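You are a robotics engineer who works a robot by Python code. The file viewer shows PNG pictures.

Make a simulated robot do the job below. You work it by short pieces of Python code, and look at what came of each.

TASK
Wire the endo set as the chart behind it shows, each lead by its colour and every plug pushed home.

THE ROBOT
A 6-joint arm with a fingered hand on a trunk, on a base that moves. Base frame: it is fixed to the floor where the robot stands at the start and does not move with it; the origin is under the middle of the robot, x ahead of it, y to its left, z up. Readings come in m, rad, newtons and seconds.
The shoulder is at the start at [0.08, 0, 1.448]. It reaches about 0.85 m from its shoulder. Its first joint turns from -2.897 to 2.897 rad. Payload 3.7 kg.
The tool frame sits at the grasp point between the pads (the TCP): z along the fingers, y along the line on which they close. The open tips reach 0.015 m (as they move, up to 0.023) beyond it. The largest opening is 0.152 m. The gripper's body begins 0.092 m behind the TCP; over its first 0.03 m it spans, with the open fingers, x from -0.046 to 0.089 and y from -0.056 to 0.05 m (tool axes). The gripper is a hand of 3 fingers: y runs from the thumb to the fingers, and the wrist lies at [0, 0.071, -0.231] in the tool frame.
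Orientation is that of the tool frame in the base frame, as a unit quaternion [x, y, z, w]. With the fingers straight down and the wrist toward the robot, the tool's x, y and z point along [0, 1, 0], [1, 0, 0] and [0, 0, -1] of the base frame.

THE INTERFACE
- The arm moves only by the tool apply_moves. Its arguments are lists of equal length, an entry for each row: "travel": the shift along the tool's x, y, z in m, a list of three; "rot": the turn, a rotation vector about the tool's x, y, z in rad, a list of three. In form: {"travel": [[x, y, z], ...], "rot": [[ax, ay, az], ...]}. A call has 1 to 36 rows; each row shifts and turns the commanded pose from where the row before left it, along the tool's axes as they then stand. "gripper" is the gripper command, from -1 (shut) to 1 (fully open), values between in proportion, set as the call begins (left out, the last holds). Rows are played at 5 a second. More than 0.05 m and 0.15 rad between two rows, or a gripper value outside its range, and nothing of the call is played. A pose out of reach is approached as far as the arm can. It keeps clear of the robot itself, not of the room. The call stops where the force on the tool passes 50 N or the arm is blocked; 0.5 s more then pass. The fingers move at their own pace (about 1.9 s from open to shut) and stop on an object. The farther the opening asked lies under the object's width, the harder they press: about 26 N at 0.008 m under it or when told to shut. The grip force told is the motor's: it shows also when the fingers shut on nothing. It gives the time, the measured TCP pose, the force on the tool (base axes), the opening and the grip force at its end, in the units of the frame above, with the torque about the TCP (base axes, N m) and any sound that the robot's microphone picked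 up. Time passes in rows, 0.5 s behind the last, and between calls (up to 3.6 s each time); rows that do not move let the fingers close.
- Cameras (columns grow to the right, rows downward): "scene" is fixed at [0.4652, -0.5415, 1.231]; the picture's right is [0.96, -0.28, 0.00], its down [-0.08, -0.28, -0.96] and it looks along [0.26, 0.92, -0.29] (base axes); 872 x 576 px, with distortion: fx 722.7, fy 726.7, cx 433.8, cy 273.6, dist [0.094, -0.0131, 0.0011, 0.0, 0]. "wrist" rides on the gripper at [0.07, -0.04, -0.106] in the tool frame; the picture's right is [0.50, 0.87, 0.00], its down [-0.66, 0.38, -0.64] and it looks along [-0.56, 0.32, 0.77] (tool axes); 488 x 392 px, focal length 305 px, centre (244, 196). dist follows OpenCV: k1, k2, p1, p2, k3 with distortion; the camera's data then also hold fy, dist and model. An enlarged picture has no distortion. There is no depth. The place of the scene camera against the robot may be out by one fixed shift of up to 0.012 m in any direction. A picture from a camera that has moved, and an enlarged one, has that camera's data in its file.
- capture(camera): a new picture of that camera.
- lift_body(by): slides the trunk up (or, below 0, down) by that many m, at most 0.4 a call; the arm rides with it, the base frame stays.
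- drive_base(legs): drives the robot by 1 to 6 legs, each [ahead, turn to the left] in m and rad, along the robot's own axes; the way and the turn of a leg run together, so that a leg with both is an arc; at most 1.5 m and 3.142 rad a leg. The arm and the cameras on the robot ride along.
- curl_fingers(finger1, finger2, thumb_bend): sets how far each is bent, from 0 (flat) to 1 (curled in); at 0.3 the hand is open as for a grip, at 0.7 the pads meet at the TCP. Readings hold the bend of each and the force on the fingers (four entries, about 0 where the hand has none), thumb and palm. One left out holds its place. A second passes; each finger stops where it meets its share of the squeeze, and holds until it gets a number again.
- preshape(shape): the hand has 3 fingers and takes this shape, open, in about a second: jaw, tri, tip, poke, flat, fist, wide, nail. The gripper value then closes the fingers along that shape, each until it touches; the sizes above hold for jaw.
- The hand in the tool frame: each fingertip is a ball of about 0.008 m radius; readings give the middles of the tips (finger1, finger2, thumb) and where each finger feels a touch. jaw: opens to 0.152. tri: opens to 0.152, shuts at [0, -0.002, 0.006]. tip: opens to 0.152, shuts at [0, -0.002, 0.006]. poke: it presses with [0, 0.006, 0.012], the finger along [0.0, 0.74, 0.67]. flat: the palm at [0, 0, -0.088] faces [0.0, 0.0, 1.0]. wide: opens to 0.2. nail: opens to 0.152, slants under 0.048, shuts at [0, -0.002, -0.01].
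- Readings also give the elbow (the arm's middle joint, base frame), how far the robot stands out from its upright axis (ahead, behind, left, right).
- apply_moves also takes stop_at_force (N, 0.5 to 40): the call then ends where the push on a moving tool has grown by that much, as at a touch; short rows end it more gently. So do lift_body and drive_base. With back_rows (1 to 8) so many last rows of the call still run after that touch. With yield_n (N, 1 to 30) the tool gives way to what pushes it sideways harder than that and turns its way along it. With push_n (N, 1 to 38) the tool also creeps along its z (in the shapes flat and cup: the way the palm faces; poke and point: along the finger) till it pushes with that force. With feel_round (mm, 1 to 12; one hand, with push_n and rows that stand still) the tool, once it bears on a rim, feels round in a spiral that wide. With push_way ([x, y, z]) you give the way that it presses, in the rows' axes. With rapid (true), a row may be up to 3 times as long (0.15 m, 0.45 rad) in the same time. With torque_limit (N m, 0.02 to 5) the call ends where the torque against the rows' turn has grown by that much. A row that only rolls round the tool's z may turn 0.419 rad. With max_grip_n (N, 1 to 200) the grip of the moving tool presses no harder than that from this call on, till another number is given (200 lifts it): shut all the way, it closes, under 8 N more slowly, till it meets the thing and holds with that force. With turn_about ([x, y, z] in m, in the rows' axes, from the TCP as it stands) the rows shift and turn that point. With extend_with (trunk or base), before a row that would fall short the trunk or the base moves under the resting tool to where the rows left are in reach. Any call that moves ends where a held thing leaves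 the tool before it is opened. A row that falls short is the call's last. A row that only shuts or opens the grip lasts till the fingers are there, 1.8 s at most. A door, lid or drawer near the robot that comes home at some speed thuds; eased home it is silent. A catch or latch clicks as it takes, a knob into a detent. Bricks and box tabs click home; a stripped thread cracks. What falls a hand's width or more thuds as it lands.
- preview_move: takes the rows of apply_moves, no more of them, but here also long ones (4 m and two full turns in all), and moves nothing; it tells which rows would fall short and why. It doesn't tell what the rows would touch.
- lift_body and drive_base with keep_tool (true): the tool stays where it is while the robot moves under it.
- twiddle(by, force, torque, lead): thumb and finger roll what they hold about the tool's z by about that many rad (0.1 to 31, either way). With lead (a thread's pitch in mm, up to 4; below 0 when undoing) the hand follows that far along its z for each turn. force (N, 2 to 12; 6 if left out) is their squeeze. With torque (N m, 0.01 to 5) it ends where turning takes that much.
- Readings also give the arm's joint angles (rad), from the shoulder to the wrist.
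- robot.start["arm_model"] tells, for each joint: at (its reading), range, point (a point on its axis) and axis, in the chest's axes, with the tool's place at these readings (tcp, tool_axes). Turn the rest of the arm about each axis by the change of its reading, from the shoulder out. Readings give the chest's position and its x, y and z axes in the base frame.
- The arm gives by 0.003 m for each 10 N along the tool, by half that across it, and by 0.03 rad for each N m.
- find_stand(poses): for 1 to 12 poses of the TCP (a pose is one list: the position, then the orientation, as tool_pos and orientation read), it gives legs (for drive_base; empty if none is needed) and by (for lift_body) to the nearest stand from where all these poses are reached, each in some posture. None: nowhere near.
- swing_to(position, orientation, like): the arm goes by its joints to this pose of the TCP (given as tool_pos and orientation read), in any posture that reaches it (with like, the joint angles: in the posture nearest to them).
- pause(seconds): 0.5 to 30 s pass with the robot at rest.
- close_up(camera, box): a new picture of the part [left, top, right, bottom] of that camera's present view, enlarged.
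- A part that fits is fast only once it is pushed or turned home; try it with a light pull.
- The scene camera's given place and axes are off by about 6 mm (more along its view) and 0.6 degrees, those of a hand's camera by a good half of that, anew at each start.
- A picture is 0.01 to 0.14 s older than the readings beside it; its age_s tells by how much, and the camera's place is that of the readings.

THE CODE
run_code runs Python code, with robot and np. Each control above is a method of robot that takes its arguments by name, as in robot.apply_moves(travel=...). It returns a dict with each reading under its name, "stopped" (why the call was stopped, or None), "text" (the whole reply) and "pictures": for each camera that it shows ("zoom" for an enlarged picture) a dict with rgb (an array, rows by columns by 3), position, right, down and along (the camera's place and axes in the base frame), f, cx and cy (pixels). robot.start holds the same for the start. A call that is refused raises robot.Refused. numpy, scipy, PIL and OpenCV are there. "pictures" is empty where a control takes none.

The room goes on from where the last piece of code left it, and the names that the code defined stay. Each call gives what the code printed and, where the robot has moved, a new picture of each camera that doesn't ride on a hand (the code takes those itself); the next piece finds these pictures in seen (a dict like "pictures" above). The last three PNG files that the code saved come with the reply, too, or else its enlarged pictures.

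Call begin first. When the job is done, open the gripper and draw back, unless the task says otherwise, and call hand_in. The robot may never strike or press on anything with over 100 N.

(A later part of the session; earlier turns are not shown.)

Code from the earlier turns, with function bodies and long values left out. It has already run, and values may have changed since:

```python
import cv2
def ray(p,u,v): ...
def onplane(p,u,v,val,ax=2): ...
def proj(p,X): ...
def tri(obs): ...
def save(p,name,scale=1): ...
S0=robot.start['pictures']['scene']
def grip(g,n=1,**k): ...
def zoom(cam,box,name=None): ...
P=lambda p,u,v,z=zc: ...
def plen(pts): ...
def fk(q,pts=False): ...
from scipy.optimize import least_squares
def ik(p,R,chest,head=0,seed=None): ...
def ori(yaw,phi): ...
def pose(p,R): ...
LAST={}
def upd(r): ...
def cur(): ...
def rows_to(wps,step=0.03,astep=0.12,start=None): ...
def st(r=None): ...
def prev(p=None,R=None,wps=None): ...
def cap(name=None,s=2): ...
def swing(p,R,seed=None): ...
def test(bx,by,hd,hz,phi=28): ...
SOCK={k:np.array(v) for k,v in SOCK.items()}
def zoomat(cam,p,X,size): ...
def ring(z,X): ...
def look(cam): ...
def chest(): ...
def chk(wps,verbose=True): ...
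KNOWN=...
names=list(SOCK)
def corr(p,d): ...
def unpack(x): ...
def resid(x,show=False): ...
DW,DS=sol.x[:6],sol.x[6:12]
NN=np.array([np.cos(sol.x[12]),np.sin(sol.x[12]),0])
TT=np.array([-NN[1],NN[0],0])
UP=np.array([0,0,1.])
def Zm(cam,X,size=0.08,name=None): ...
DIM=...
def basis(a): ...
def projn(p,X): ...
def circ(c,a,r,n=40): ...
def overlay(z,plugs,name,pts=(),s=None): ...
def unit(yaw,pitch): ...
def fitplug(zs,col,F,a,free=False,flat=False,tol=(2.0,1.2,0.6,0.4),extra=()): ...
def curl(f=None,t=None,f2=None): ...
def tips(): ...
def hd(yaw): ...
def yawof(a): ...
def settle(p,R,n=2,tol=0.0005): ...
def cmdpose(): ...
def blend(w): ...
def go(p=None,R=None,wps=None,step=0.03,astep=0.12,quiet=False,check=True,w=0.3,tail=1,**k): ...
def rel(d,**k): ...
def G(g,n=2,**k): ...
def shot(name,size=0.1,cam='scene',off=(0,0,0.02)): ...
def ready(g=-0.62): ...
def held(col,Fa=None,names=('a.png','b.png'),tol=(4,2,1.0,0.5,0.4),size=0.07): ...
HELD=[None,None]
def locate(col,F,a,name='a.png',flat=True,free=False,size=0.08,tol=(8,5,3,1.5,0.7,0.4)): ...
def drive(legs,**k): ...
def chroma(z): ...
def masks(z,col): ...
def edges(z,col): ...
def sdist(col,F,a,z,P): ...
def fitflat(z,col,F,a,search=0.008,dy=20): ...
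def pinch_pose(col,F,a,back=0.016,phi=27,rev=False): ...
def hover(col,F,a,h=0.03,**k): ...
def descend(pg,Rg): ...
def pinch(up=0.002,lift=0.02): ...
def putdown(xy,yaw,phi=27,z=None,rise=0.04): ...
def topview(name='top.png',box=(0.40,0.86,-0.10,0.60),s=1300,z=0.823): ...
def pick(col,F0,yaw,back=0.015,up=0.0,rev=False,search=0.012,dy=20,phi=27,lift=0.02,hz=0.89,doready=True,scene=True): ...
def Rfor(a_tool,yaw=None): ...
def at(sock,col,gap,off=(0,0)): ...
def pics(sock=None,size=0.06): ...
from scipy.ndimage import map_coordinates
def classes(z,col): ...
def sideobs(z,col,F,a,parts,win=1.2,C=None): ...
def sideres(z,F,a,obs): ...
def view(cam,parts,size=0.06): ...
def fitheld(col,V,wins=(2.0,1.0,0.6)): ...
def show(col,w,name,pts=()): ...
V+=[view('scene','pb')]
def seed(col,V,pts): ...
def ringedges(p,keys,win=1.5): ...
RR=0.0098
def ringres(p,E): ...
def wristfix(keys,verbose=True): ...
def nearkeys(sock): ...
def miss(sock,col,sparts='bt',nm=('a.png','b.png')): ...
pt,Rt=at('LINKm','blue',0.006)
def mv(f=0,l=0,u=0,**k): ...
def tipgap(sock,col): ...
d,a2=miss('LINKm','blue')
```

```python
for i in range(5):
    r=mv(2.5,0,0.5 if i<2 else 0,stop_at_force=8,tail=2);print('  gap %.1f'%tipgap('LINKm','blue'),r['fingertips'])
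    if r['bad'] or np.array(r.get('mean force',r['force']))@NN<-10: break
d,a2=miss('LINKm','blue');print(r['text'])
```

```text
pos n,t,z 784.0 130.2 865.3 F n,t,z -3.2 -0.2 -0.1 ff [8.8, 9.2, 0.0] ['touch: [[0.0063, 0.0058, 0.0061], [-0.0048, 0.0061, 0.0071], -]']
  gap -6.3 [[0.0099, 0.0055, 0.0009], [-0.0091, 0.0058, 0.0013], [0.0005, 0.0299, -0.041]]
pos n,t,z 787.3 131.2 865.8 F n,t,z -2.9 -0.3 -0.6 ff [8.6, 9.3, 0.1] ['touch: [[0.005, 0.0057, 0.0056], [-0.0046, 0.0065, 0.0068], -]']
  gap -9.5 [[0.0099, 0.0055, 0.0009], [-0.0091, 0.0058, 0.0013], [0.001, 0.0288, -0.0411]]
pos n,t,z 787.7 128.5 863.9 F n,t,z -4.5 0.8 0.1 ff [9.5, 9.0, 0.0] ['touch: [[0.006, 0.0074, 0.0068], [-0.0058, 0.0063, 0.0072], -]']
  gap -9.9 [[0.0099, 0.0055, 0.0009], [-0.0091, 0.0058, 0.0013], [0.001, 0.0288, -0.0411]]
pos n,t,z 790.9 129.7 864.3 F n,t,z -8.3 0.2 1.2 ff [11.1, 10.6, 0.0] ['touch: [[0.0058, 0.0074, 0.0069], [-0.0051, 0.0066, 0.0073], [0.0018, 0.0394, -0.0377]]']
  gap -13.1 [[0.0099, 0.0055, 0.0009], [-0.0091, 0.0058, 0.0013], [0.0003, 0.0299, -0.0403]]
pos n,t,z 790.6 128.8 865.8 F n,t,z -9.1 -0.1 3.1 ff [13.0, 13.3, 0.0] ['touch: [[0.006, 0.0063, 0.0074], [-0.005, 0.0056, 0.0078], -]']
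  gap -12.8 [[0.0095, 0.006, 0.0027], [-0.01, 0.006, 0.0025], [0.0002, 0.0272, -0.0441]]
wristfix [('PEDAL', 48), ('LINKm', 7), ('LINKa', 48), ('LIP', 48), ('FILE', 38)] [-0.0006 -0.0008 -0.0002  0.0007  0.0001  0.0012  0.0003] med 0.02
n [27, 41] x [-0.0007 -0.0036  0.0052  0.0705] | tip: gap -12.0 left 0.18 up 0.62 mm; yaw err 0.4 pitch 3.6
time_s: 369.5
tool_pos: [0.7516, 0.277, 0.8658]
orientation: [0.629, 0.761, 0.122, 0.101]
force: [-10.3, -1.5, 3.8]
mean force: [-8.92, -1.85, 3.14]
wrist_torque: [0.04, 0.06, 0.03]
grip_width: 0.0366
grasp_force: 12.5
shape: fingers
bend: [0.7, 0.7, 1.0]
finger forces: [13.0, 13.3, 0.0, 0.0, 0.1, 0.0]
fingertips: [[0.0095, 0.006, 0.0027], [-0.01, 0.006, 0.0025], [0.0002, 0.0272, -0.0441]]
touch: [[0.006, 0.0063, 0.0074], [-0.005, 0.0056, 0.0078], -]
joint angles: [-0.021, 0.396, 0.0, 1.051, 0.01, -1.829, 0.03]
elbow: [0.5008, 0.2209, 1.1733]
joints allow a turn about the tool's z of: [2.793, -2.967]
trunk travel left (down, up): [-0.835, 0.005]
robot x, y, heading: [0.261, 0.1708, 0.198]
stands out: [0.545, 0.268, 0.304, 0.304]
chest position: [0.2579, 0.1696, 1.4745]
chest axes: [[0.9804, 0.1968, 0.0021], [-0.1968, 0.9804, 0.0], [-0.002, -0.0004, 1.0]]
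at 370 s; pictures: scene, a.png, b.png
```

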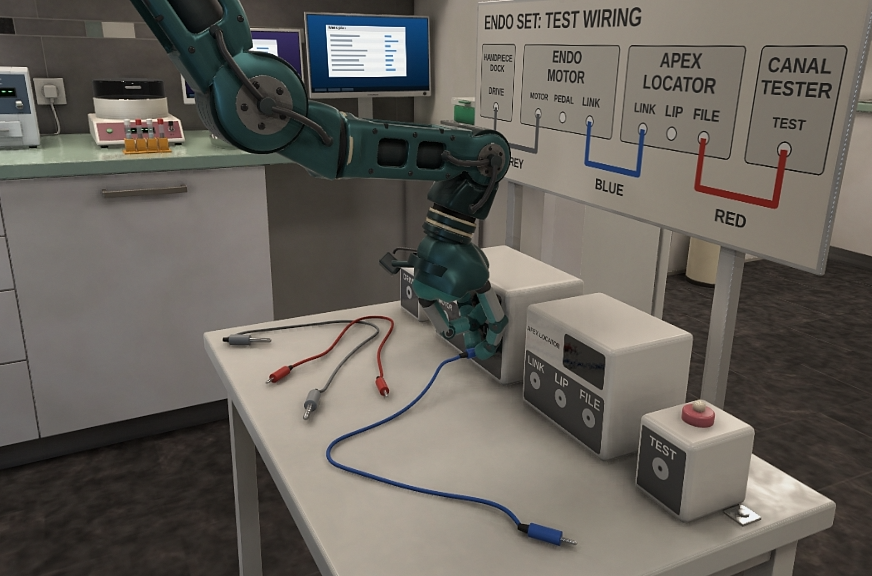

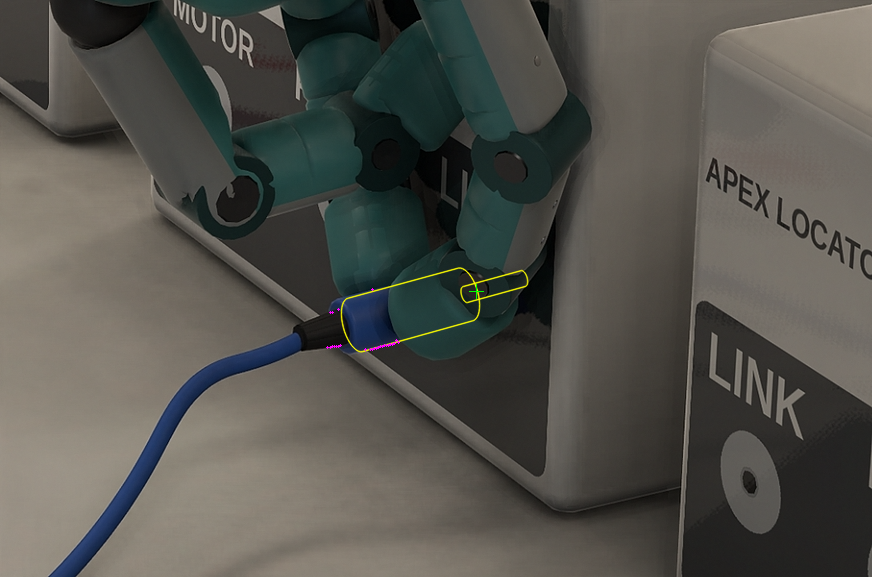

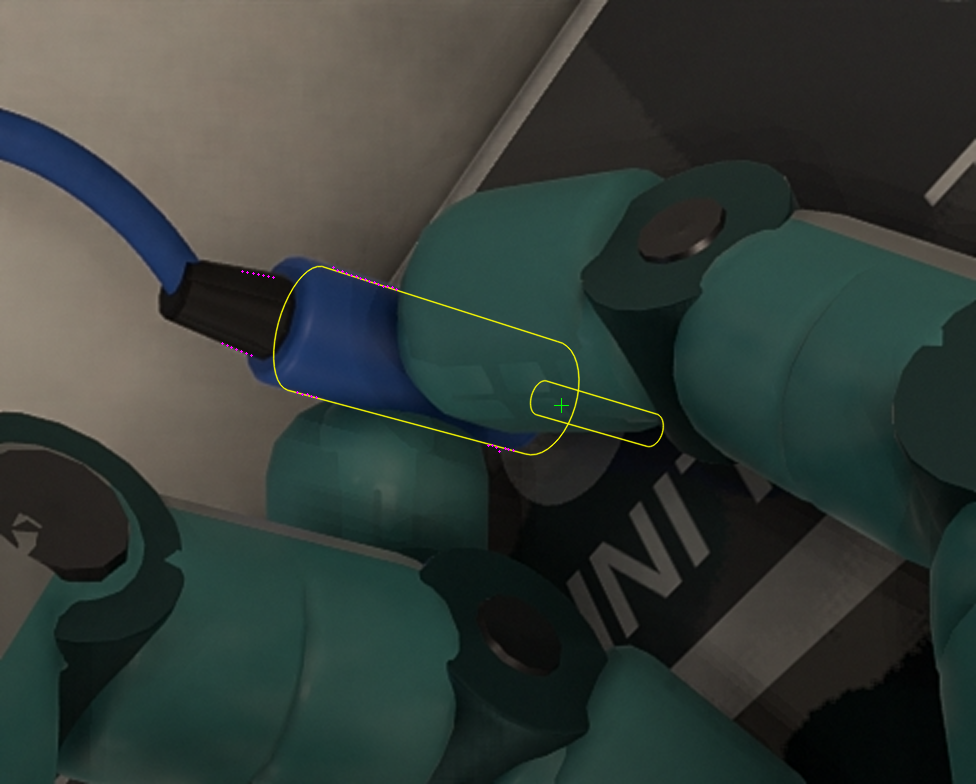

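```python
mv(-3,0,0,tail=2)
curl(0.62)
mv(-22,0,2,step=0.003)
def seat(sock,col,nm=('a.png','b.png'),cams=('scene','wrist'),depth=0.0,parts='bt'):
    "fit a plug that sits in its socket; gives the gap between body and panel"
    D=DIM[col];Fh=SOCK[sock];zs=[]
    for c in cams:
        z=Zm(c,Fh-NN*0.015,0.06)
        if c=='wrist': z=corr(z,wristfix(nearkeys(sock),False))
        zs.append(z)
    Es=[edges(z,col)[0] for z in zs]
    def mod(x):
        a=NN+TT*x[1]+UP*x[2];a/=np.linalg.norm(a);return Fh-a*x[0]+TT*x[3]+UP*x[4],a
    def cnt(x): return sum((np.abs(sdist(col,*mod(x),z,P))<0.4).sum() for z,P in zip(zs,Es))
    x=max([np.array([g,0,pp,0,0]) for g in np.arange(0,D['pl'],0.0007) for pp in(-0.03,0,0.03,0.06)],key=cnt)
    for t in (1.0,0.6,0.35):
        Ps=[P[np.abs(sdist(col,*mod(x),z,P))<t] for z,P in zip(zs,Es)]
        o=least_squares(lambda x:np.concatenate([sdist(col,*mod(x),z,P) for z,P in zip(zs,Ps)]+[x[1:3]*5,x[3:]*1500]),x,x_scale=[1e-3,.02,.02,1e-3,1e-3],loss='soft_l1',f_scale=0.15);x=o.x
    print(sock,'body gap %.1f mm yaw %.1f pitch %.1f'%(x[0]*1e3,np.degrees(x[1]),np.degrees(x[2])),'n',[len(P) for P in Ps])
    for z,n in zip(zs,nm): overlay(z,[(col,*mod(x))],n)
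    return mod(x)
Fs,As=seat('LINKm','blue');print(tips())
```

```text
pos n,t,z 790.5 128.8 866.1 F n,t,z -7.4 -0.3 2.0 ff [12.1, 12.5, 0.0] ['touch: [[0.0046, 0.0061, 0.0075], [-0.0048, 0.0061, 0.0078], -]']
curl [0.62, 0.56, 1.0] [[0.023, 0.0128, -0.0011], [-0.0308, 0.0178, 0.0028], [0.0003, 0.0294, -0.0411]] ff [9.0, 0.7, 0.0, 0.0, 0.1, 0.0] gf 4.6 F [-9.0, -4.9, -0.7] ['touch: [[0.0395, 0.0314, -0.0109], [-0.0335, 0.0277, 0.0006], -]']
['touch: [[0.038, 0.0307, -0.0081], -, -]', 'stopped in row 2: the held thing left the tool; the commanded pose is now the measured one']
t 372.8 p [0.7478, 0.276, 0.8648] yaw 11.7 phi 18.7 roll 0.1 F [-4.2, -1.1, -1.0] ff [3.2, 0.1, 0.0, 0.0, 0.0] stop: True {}
pos n,t,z 786.7 128.5 864.8 F n,t,z -4.3 -0.3 -1.0 ff [3.2, 0.1, 0.0] ['touch: [[0.038, 0.0307, -0.0081], -, -]']
LINKm body gap 5.2 mm yaw -0.0 pitch 2.0 n [113, 209]
[[0.7569 0.3016 0.867 ]
 [0.7649 0.2571 0.8652]
 [0.7638 0.2793 0.9123]]
at 373 s; pictures: scene, a.png, b.png
```

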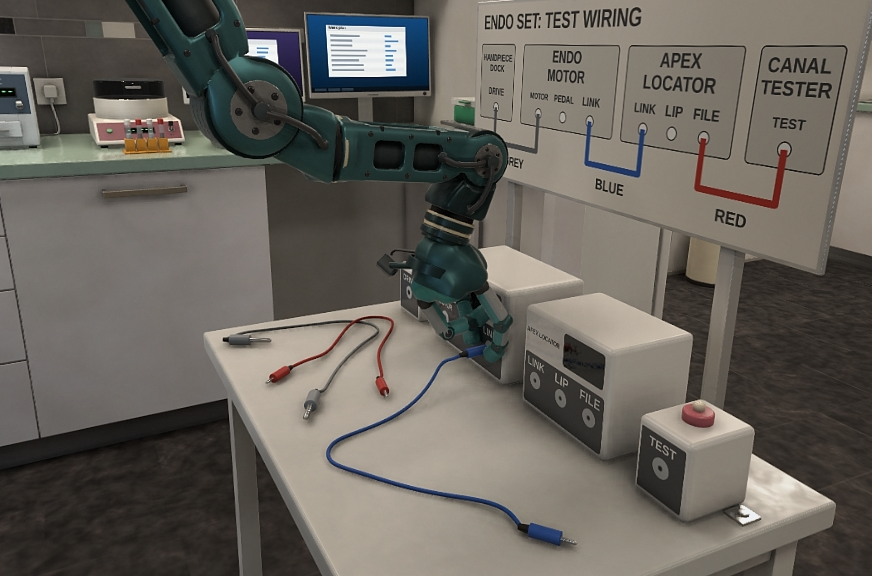

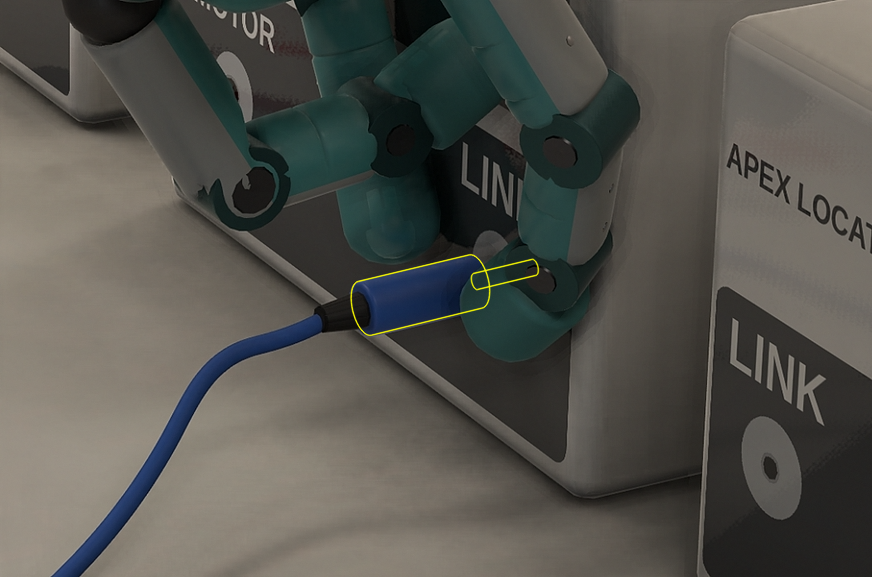

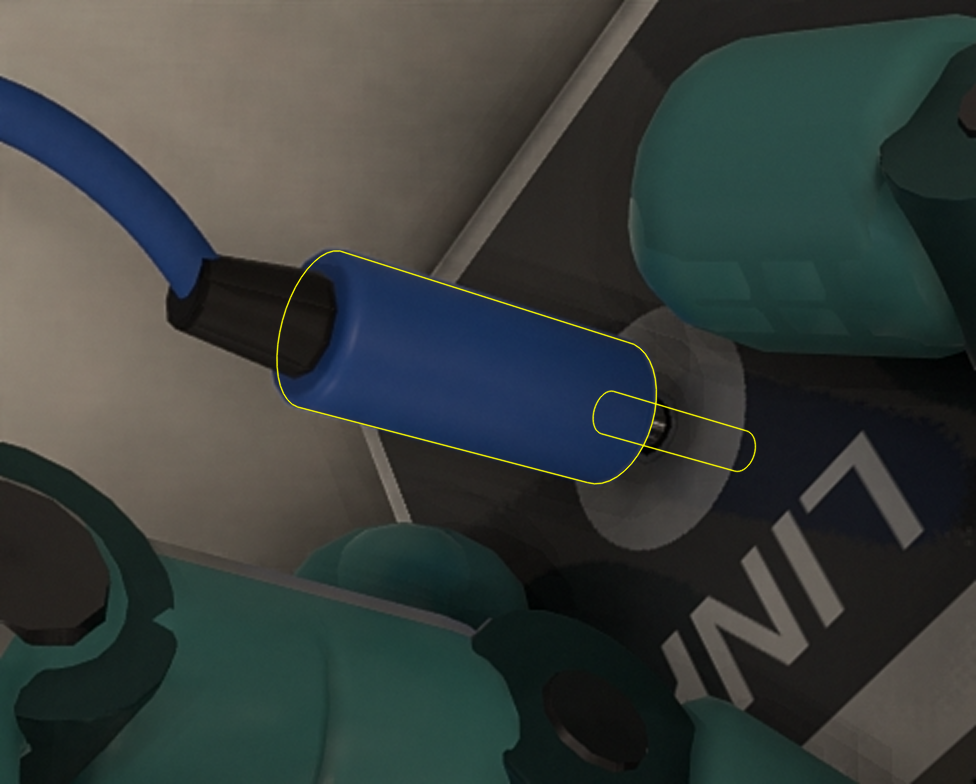

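```python
mv(-8,0,0,step=0.003)
def tonz(n=None,t=None,z=None,**k):
    p,R=cmdpose();return mv(0 if n is None else n-p@NN*1e3,0 if t is None else t-p@TT*1e3,0 if z is None else z-p[2]*1e3,**k)
curl(0.63)
tonz(762,129.2,865.5,step=0.003,w=0.3)
curl(0.685)
def two(sock,nm=('a.png','b.png')):
    Zm('scene',SOCK[sock]-NN*0.02,0.06,nm[0]);Zm('wrist',SOCK[sock]-NN*0.025,0.07,nm[1])
two('LINKm')
```

```text
pos n,t,z 781.6 128.8 864.4 F n,t,z -0.2 -0.7 -1.0 ff [0.0, 0.0, 0.0] []
curl [0.63, 0.63, 1.0] [[0.0193, 0.0117, 0.0064], [-0.0179, 0.01, 0.0061], [0.0001, 0.0307, -0.0397]] ff [0.1, 0.0, 0.1, 0.1, 0.0, 0.0] gf 0.0 F [0.7, 0.7, -0.1] []
pos n,t,z 764.2 129.0 865.9 F n,t,z -0.2 -0.1 0.3 ff [0.1, 0.0, 0.0] []
curl [0.68, 0.68, 1.0] [[0.0113, 0.0064, 0.0066], [-0.0111, 0.006, 0.0054], [0.0001, 0.0307, -0.0397]] ff [0.1, 0.1, 0.1, 0.0, 0.0, 0.0] gf 0.3 F [-0.3, 0.0, -0.1] []
at 378 s; pictures: scene, a.png, b.png
```

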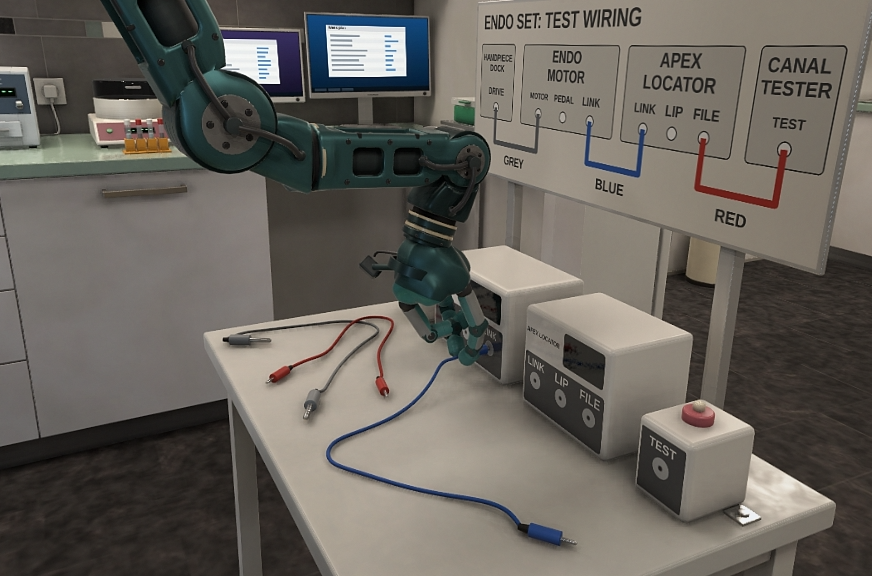

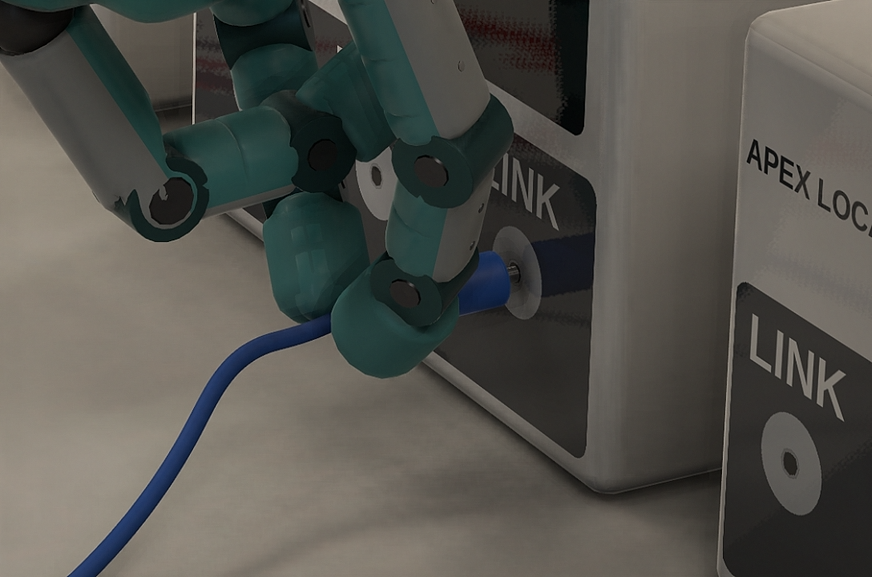

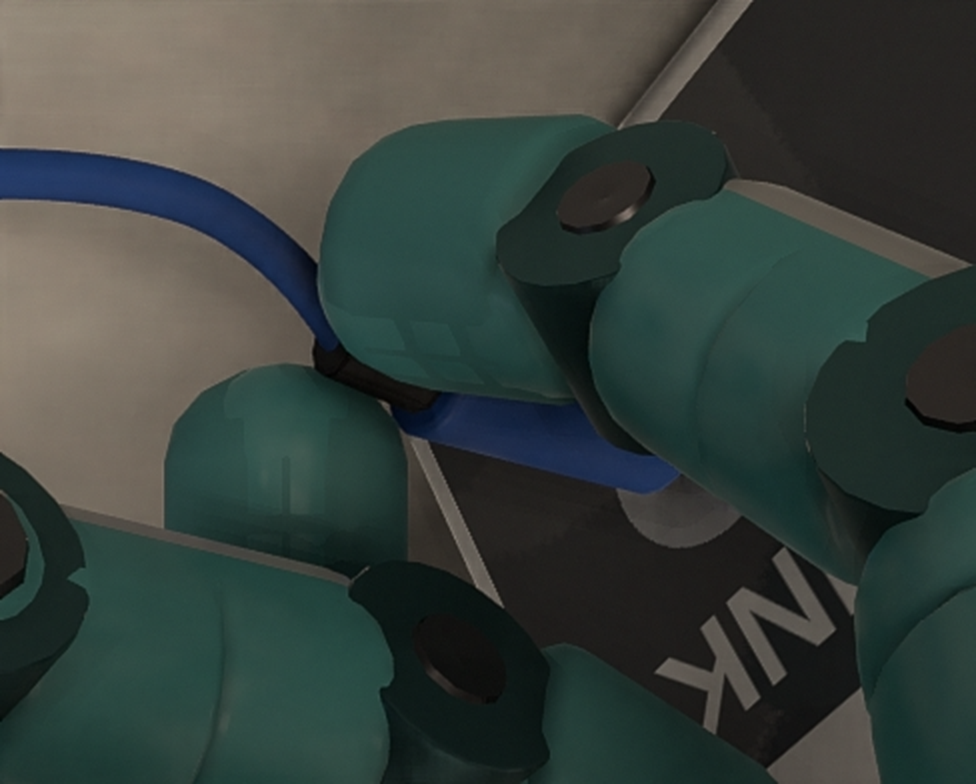

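```python
curl(0.70)
for i in range(8):
    r=mv(2.5,0,0,stop_at_force=15,tail=2);print('    ',r['fingertips'][:2])
    if r['bad'] or np.array(r.get('mean force',r['force']))@NN<-18: break
two('LINKm')
```

```text
curl [0.69, 0.69, 1.0] [[0.0072, 0.0053, 0.0076], [-0.0074, 0.005, 0.006], [0.0, 0.0292, -0.0405]] ff [5.6, 6.5, 0.0, 0.0, 0.0, 0.1] gf 6.5 F [1.2, -0.2, 1.1] ['touch: [[0.0034, 0.0051, 0.0082], [-0.0032, 0.0052, 0.0083], -]']
pos n,t,z 765.9 129.2 866.0 F n,t,z -2.8 0.2 0.9 ff [6.9, 7.9, 0.0] ['touch: [[0.0023, 0.0056, 0.0095], [-0.0027, 0.0049, 0.0085], -]']
     [[0.0072, 0.0053, 0.0076], [-0.0074, 0.005, 0.006]]
pos n,t,z 765.5 129.5 863.7 F n,t,z -4.9 -0.6 1.0 ff [5.3, 6.8, 0.1] ['touch: [[0.0032, 0.0046, 0.0084], [-0.0025, 0.0051, 0.0082], -]']
     [[0.0081, 0.005, 0.0066], [-0.0074, 0.005, 0.006]]
pos n,t,z 766.6 129.7 865.2 F n,t,z -8.8 0.1 2.2 ff [7.4, 7.6, 0.0] ['touch: [[0.0036, 0.0049, 0.0089], [-0.0031, 0.0051, 0.0097], -]']
     [[0.0076, 0.0052, 0.0071], [-0.0096, 0.005, 0.007]]
pos n,t,z 766.9 128.3 864.9 F n,t,z -11.5 1.0 2.9 ff [8.9, 8.6, 0.1] ['touch: [[0.0024, 0.0057, 0.009], [-0.0035, 0.0051, 0.0091], -]']
     [[0.0079, 0.0034, 0.0069], [-0.0096, 0.005, 0.007]]
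pos n,t,z 769.7 129.1 865.2 F n,t,z -12.3 -0.9 3.0 ff [8.3, 9.1, 0.0] ['touch: [[0.0041, 0.0066, 0.0076], [-0.0036, 0.0054, 0.008], -]']
     [[0.0088, 0.0055, 0.0051], [-0.0078, 0.0052, 0.0056]]
pos n,t,z 768.5 129.4 865.8 F n,t,z -15.1 -0.4 3.8 ff [11.5, 12.3, 0.0] ['touch: [[0.0039, 0.006, 0.0088], [-0.0034, 0.0062, 0.0101], -]']
     [[0.0087, 0.0057, 0.0071], [-0.0079, 0.0034, 0.0066]]
pos n,t,z 768.7 129.6 865.4 F n,t,z -18.8 -0.3 4.0 ff [13.2, 15.9, 0.0] ['touch: [[0.0038, 0.0057, 0.009], [-0.004, 0.0079, 0.0101], -]']
     [[0.0085, 0.0053, 0.0071], [-0.0073, 0.0054, 0.0058]]
at 388 s; pictures: scene, a.png, b.png
```

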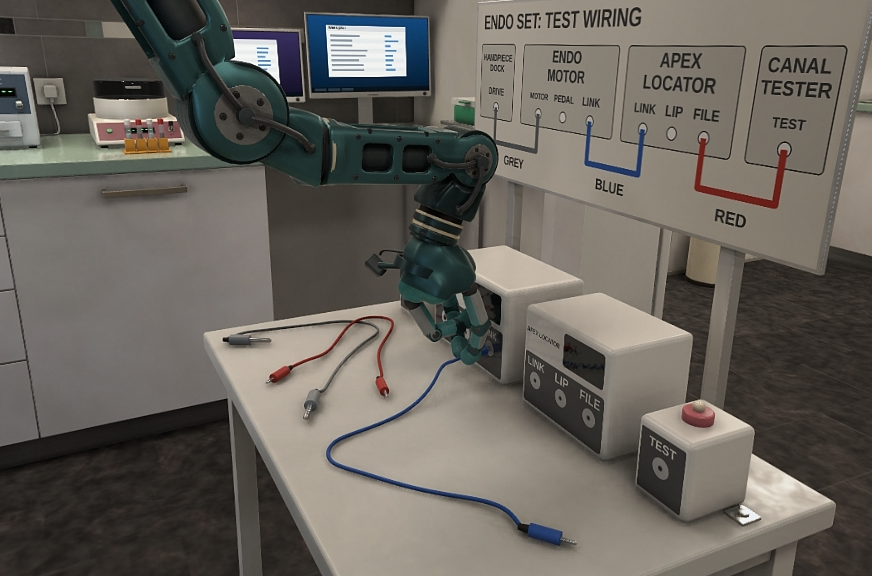

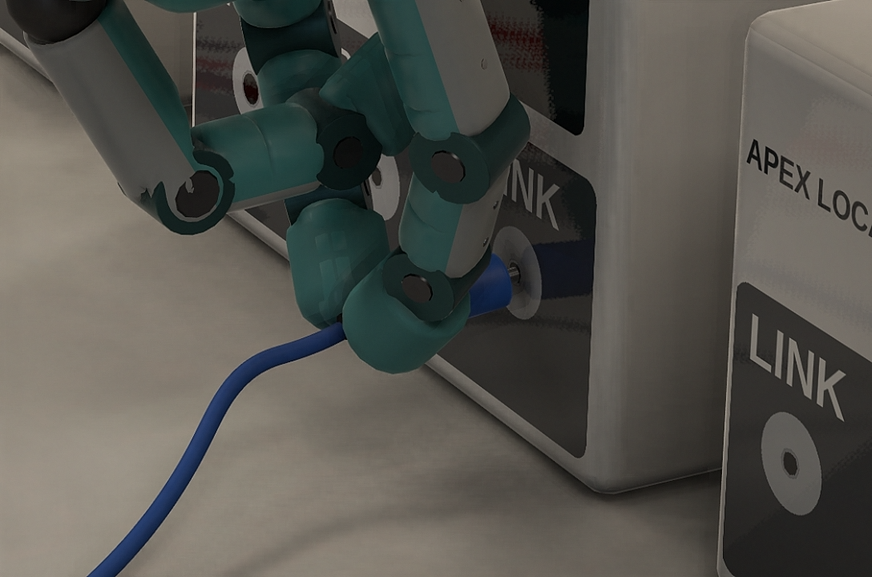

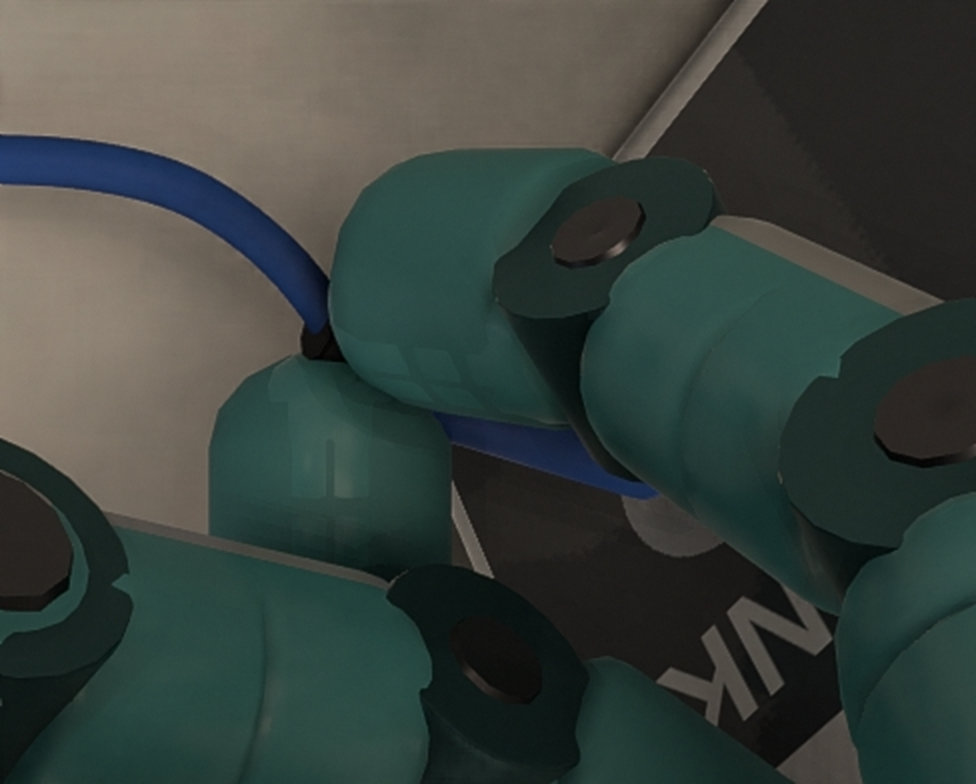

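```python
def Fn(r=None):
    r=r or LAST;F=np.array(r.get('mean force',r['force']));return np.array([F@NN,F@TT,F[2]])
for i in range(6):
    r=mv(0,0,0.8,tail=4)
    if r['bad'] or Fn()[2]<-1.0 or Fn()[0]>-13: break
two('LINKm')
```

```text
pos n,t,z 768.7 129.5 865.6 F n,t,z -19.2 -0.8 4.6 ff [13.4, 16.2, 0.1] ['touch: [[0.0028, 0.0059, 0.0091], [-0.0037, 0.0083, 0.0095], -]']
pos n,t,z 768.8 129.3 866.1 F n,t,z -18.4 -0.6 3.1 ff [12.8, 16.1, 0.1] ['touch: [[0.0032, 0.0056, 0.0094], [-0.0046, 0.0081, 0.0106], -]']
pos n,t,z 768.9 129.3 866.3 F n,t,z -18.6 -0.8 2.5 ff [12.6, 16.2, 0.0] ['touch: [[0.0031, 0.0058, 0.0093], [-0.004, 0.0078, 0.0099], -]']
pos n,t,z 769.7 130.0 866.7 F n,t,z -17.7 -0.8 1.3 ff [12.1, 16.0, 0.0] ['touch: [[0.0029, 0.0059, 0.0089], [-0.0036, 0.0079, 0.0114], -]']
pos n,t,z 774.2 130.1 868.0 F n,t,z -12.3 -0.3 0.7 ff [9.3, 12.8, 0.0] ['touch: [[0.0022, 0.006, 0.0095], [-0.0054, 0.0084, 0.0116], -]', 'heard: snap']
at 393 s; pictures: scene, a.png, b.png
```

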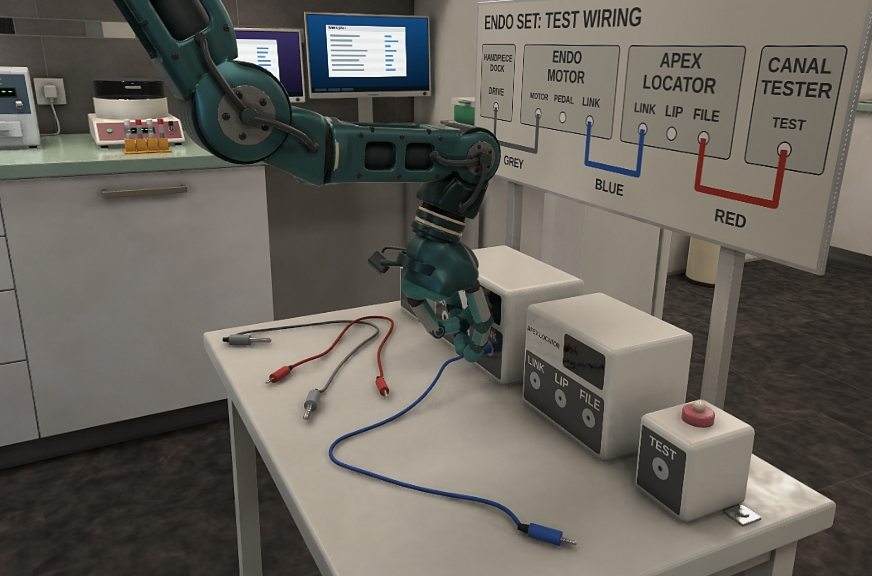

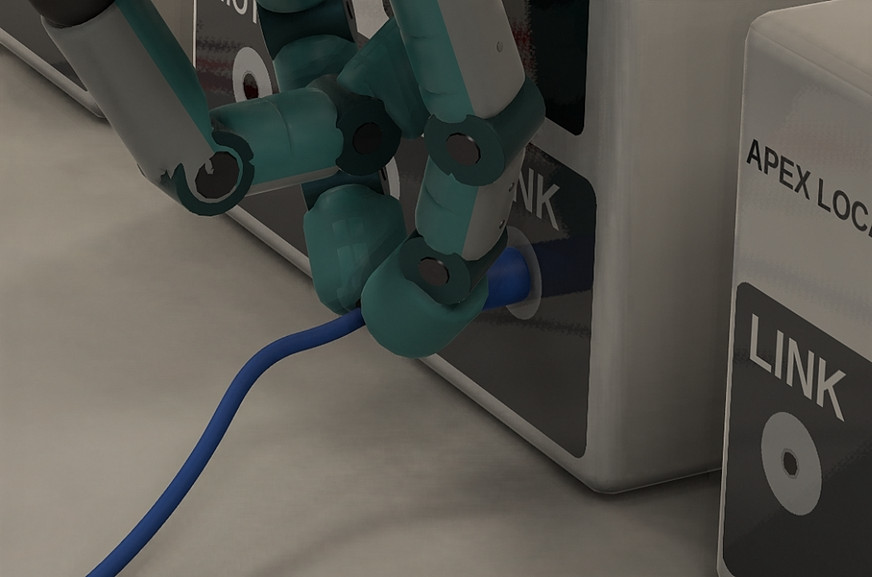

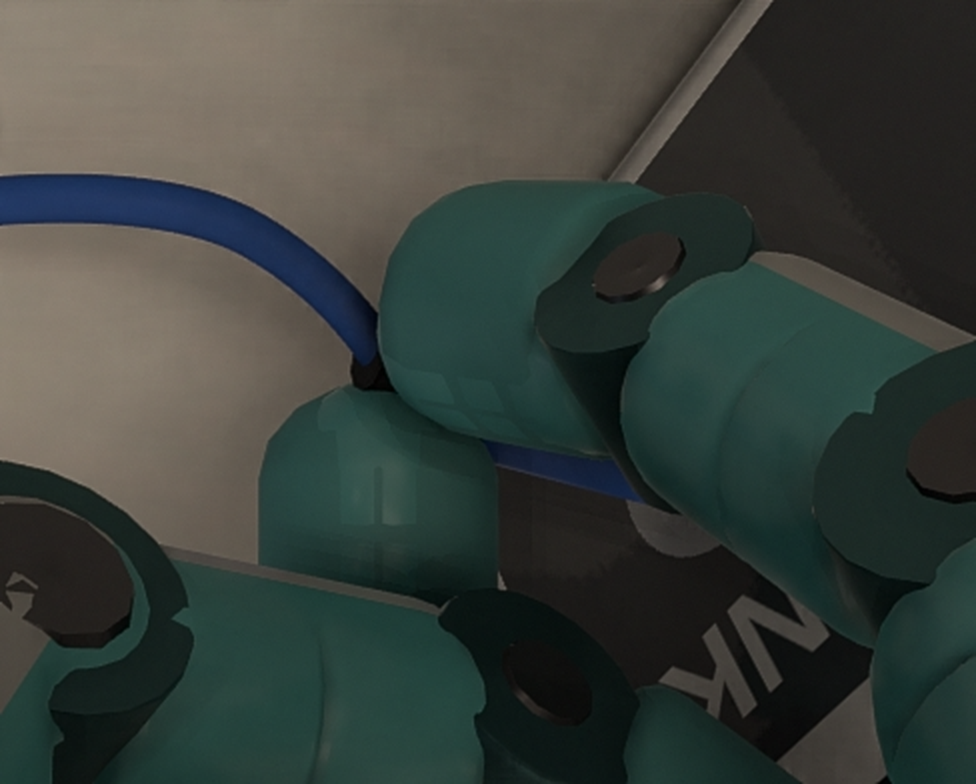

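```python
mv(3,0,0,tail=3)
def unload():
    for i in range(4):
        f=Fn()
        if f[0]>-3: break
        mv(max(-12,(f[0]+1.5)*0.68),0,f[2]*0.3+f[0]*0.08,step=0.002,tail=3)
unload()
curl(0.63);mv(-15,0,12,step=0.004);mv(-15,0,10,step=0.006,w=0.5)
Fs,As=seat('LINKm','blue')
```

```text
pos n,t,z 774.4 130.0 867.9 F n,t,z -16.3 0.0 1.5 ff [11.7, 14.6, 0.0] ['touch: [[0.0043, 0.0048, 0.0099], [-0.0049, 0.0077, 0.012], -]']
pos n,t,z 774.0 130.3 868.0 F n,t,z -3.4 -0.1 0.6 ff [6.1, 5.4, 0.0] ['touch: [[0.0036, 0.0077, 0.0118], [-0.0025, 0.0059, 0.0102], -]']
pos n,t,z 774.0 130.2 868.0 F n,t,z -2.4 0.7 0.1 ff [6.3, 4.4, 0.0] ['touch: [[0.0046, 0.0075, 0.0119], [-0.0024, 0.0048, 0.0095], -]']
curl [0.63, 0.63, 1.0] [[0.0188, 0.011, 0.0063], [-0.0185, 0.0105, 0.0052], [0.0011, 0.0294, -0.0416]] ff [0.1, 0.1, 0.0, 0.0, 0.1, 0.1] gf 0.0 F [0.1, -1.3, -0.1] []
pos n,t,z 760.1 129.0 879.0 F n,t,z -0.1 1.0 0.2 ff [0.1, 0.0, 0.0] []
pos n,t,z 745.7 128.5 889.2 F n,t,z 0.2 -0.1 0.2 ff [0.0, 0.0, 0.0] []
LINKm body gap 0.0 mm yaw -0.1 pitch 0.2 n [153, 9]
at 401 s; pictures: scene, a.png, b.png
```

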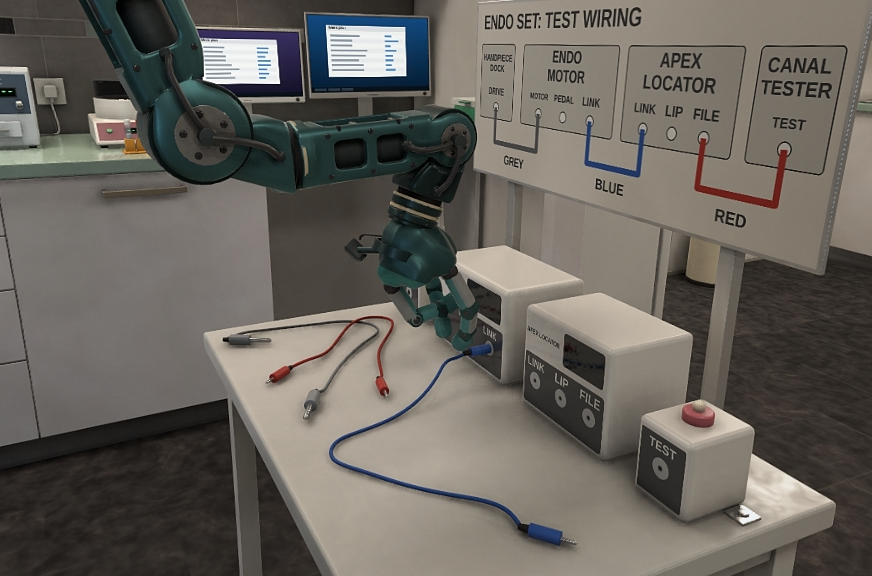

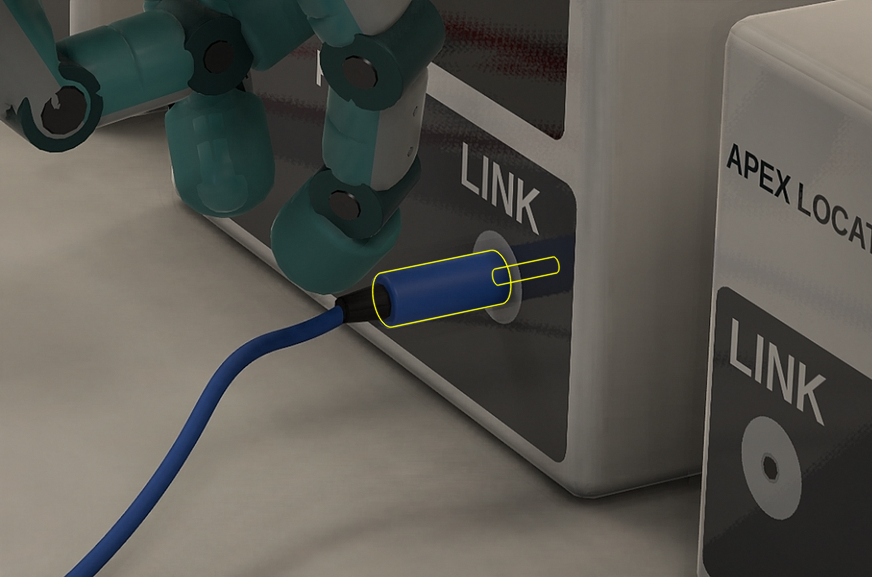

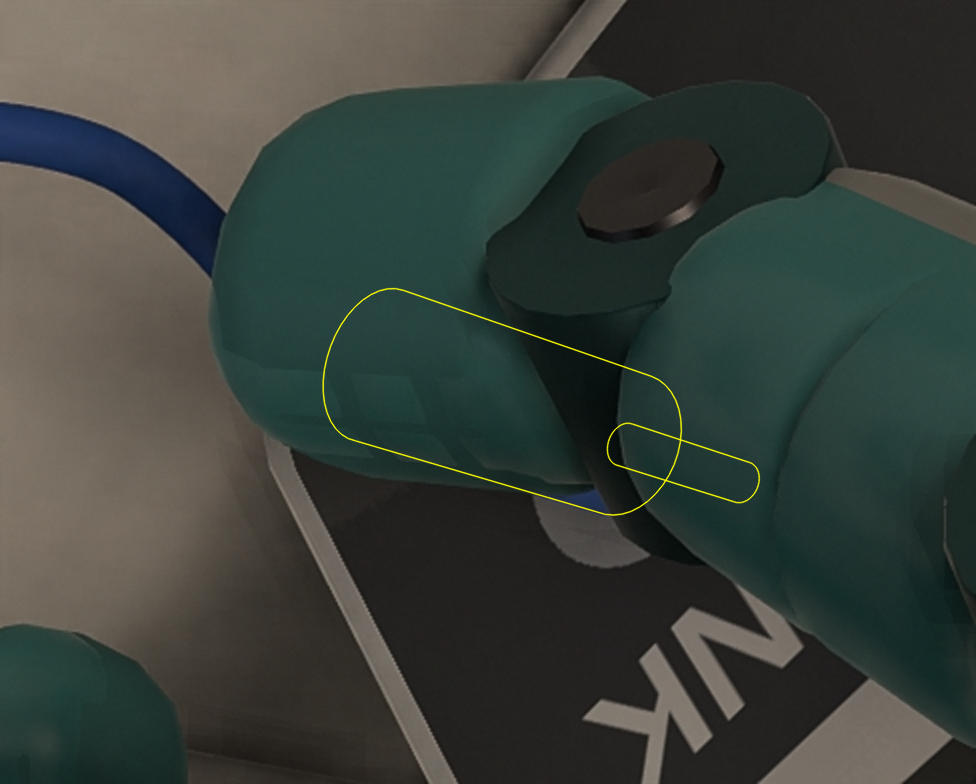

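```python
go([0.69,0.24,0.91],ori(5,30),quiet=True);go([0.67,0.05,0.92],ori(-30,33),quiet=True)
print(onplane(corr(S0,DS),562,539,0.8265))
r=pick('blue',onplane(corr(S0,DS),562,539,0.8265),-42,back=0.018,up=0.0008,lift=0.03,phi=31)
def present(col,xy,z=0.875,yaw1=-25,yaw2=None):
    go([xy[0],xy[1],z],ori(yaw1,25),step=0.012,astep=0.07,quiet=True);V=[view('scene','pbt'),view('wrist','bt')]
    if yaw2 is not None:
        go([xy[0],xy[1],z],ori(yaw2,25),step=0.012,astep=0.07,quiet=True);V+=[view('scene','pb')]
    for w_,n in zip(V,'abc'): save(w_['z'],n+'.png',2 if w_['cam']=='wrist' else 1)
    return V
V=present('blue',[0.70,0.10],yaw1=-28)
```

```text
[ 0.7222 -0.0406  0.8265]
flat blue [ 0.7207 -0.0399  0.8268] yaw -40.1 n 246 rms 0.12
grip -0.74 0.0202 [0.71, 0.71, 0.57] [[0.0147, 0.0089, -0.011], [-0.0153, 0.0093, -0.0099], [-0.0003, -0.018, -0.0101]] ff [0.0, 0.0, 0.0, 0.1, 0.0, 0.0] gf 0.0 F [0.5, -0.4, -0.1] []
curl [0.71, 0.71, 1.0] [[0.0153, 0.0091, -0.0093], [-0.0153, 0.0093, -0.0099], [0.0001, 0.0288, -0.0418]] ff [0.0, 0.0, 0.0, 0.1, 0.0, 0.0] gf 0.1 F [0.4, -0.1, -0.2] []
flat blue [ 0.7217 -0.0417  0.8268] yaw -40.7 n 176 rms 0.11
diff [ 0.0011 -0.0018  0.    ]
['touch: [[0.0128, 0.0026, -0.0017], -, -]', "stopped in row 13: the force on the tool changed by as much as was asked; the commanded pose now lies on the row's line, as far along as the tool got"]
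t 418.0 p [0.7073, -0.029, 0.8167] yaw -40.1 phi 30.9 roll -0.3 F [0.4, -0.4, 0.6] ff [0.5, 0.2, 0.0, 0.0, 0.1] stop: True {}
down z 0.8167 expected 0.8172312019855071 tips z [0.8293 0.8299]
curl [0.7, 0.7, 1.0] [[0.0107, 0.0055, -0.0001], [-0.011, 0.0075, -0.0003], [-0.0002, 0.0296, -0.0414]] ff [23.1, 20.1, 0.0, 0.0, 0.1, 0.1] gf 21.3 F [-6.4, 4.9, 23.0] ['touch: [[0.0071, 0.0036, 0.0065], [-0.0076, 0.0042, 0.0071], -]']
lifted [[0.0101, 0.0063, 0.0038], [-0.01, 0.0051, 0.0038]] [5.7, 5.7] [[0.0057, 0.0079, 0.0122], [-0.0063, 0.0077, 0.0119], None]
at 425 s; pictures: scene, a.png, b.png
```

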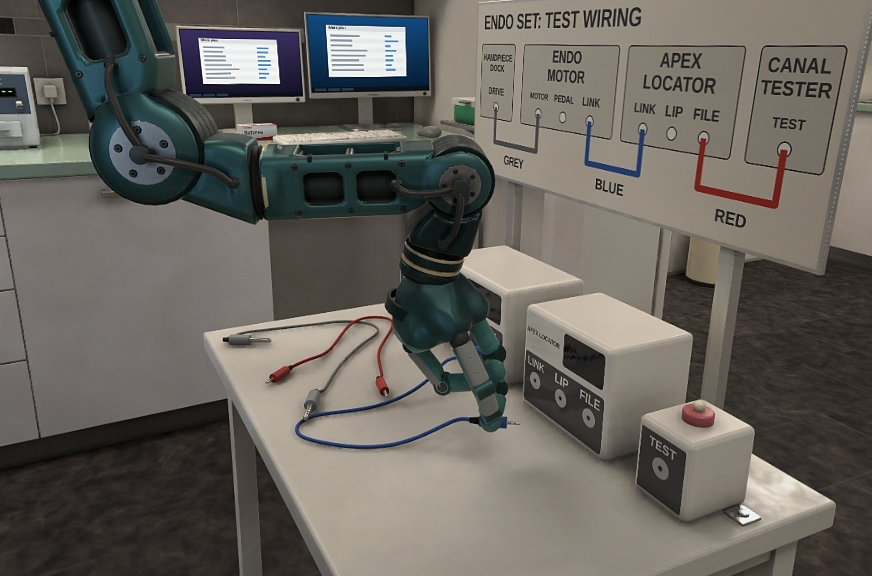

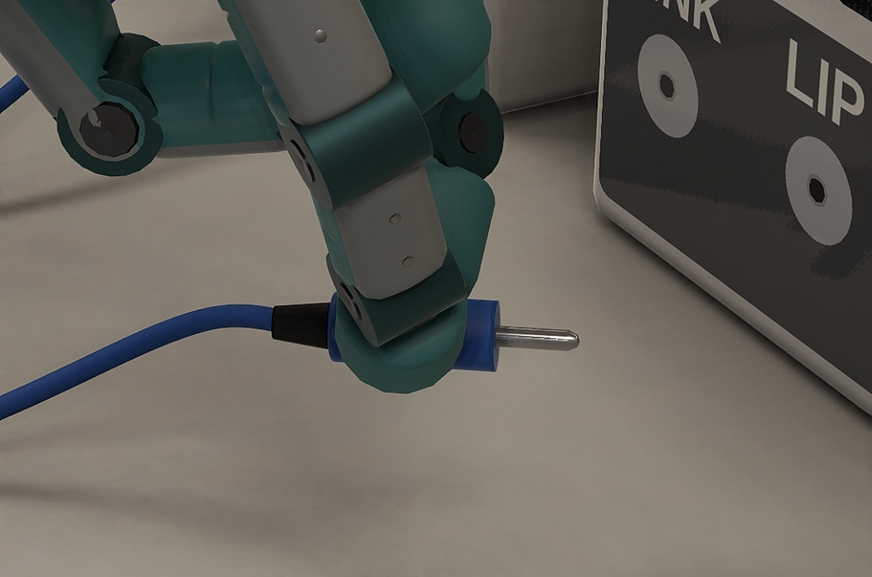

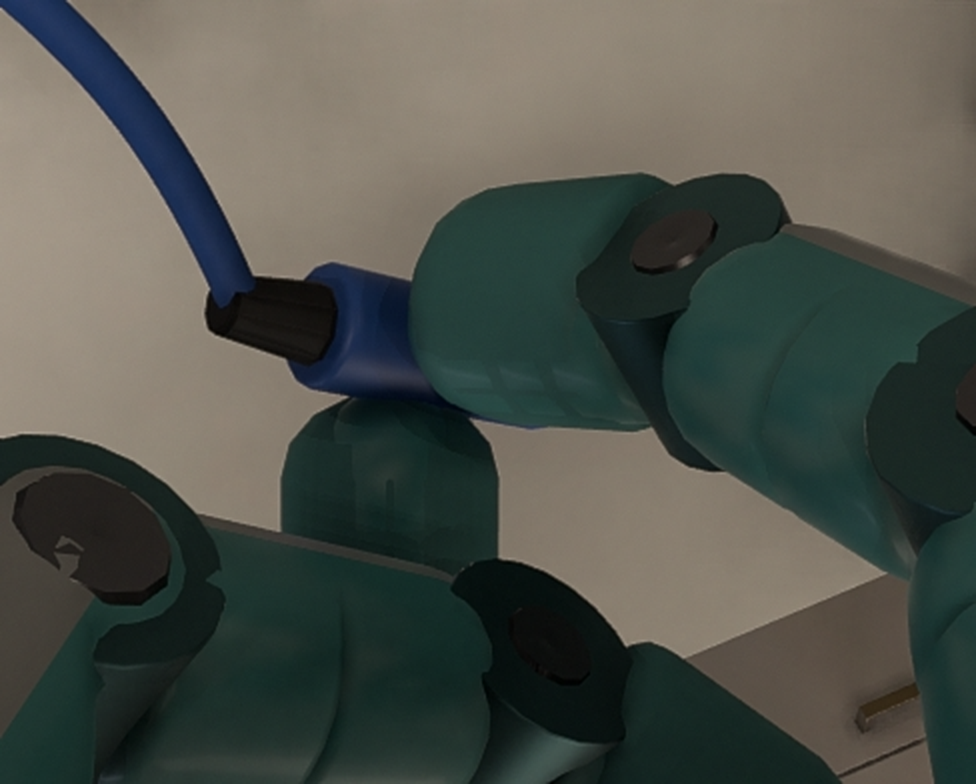

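```python
seed('blue',V,[(0,'tip',580,341),(0,'end',273,322),(1,'end',224,312)])
fitheld('blue',V,wins=(1.2,0.8,0.5));show('blue',V[0],'c.png')
def approach(sock,col,gap=0.006):
    pt,Rt=at(sock,col,0.03,(0.0005,0.001));go(pt,Rt,step=0.012,astep=0.07,quiet=True)
    pt,Rt=at(sock,col,gap,(0.0005,0.001));go(pt,Rt,step=0.004,stop_at_force=3)
    return miss(sock,col)
d,a2=approach('LINKa','blue')
```

```text
seed [array([-0.0027,  0.0202,  0.016 ]), array([-0.0231,  0.9341,  0.3563])] scene off [-0.0013  0.0002 -0.0005] res [ 0.  -0.   0.1 -0.  -0.1 -0.  -0.4  0.  -0.2 -0. ]
scene n {'p': 40, 'b': 23, 't': 20} med|e| 0.04 off -1.4
wrist n {'p': 0, 'b': 31, 't': 20} med|e| 0.08 off 0.0
HELD [array([-0.0005,  0.0201,  0.0164]), array([0.0203, 0.9293, 0.3689])] phi 21.7 dyaw 1.2
['touch: [[0.0052, 0.0084, 0.0126], [-0.0063, 0.0085, 0.0124], -]']
t 429.3 p [0.7503, 0.1723, 0.87] yaw 9.9 phi 21.9 roll 0.1 F [0.1, -0.4, 0.1] ff [5.8, 5.7, 0.0, 0.0, 0.0] stop: False {}
wristfix [('FILE', 12), ('TEST', 48)] [-0.0016 -0.0003  0.0002  0.0017 -0.0007  0.0004  0.0003] med 0.02
n [42, 41] x [ 0.0003  0.0002 -0.0127  0.0098] | tip: gap 6.3 left -1.92 up 0.79 mm; yaw err -0.6 pitch 0.7
at 429 s; pictures: scene, c.png, a.png, b.png
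```

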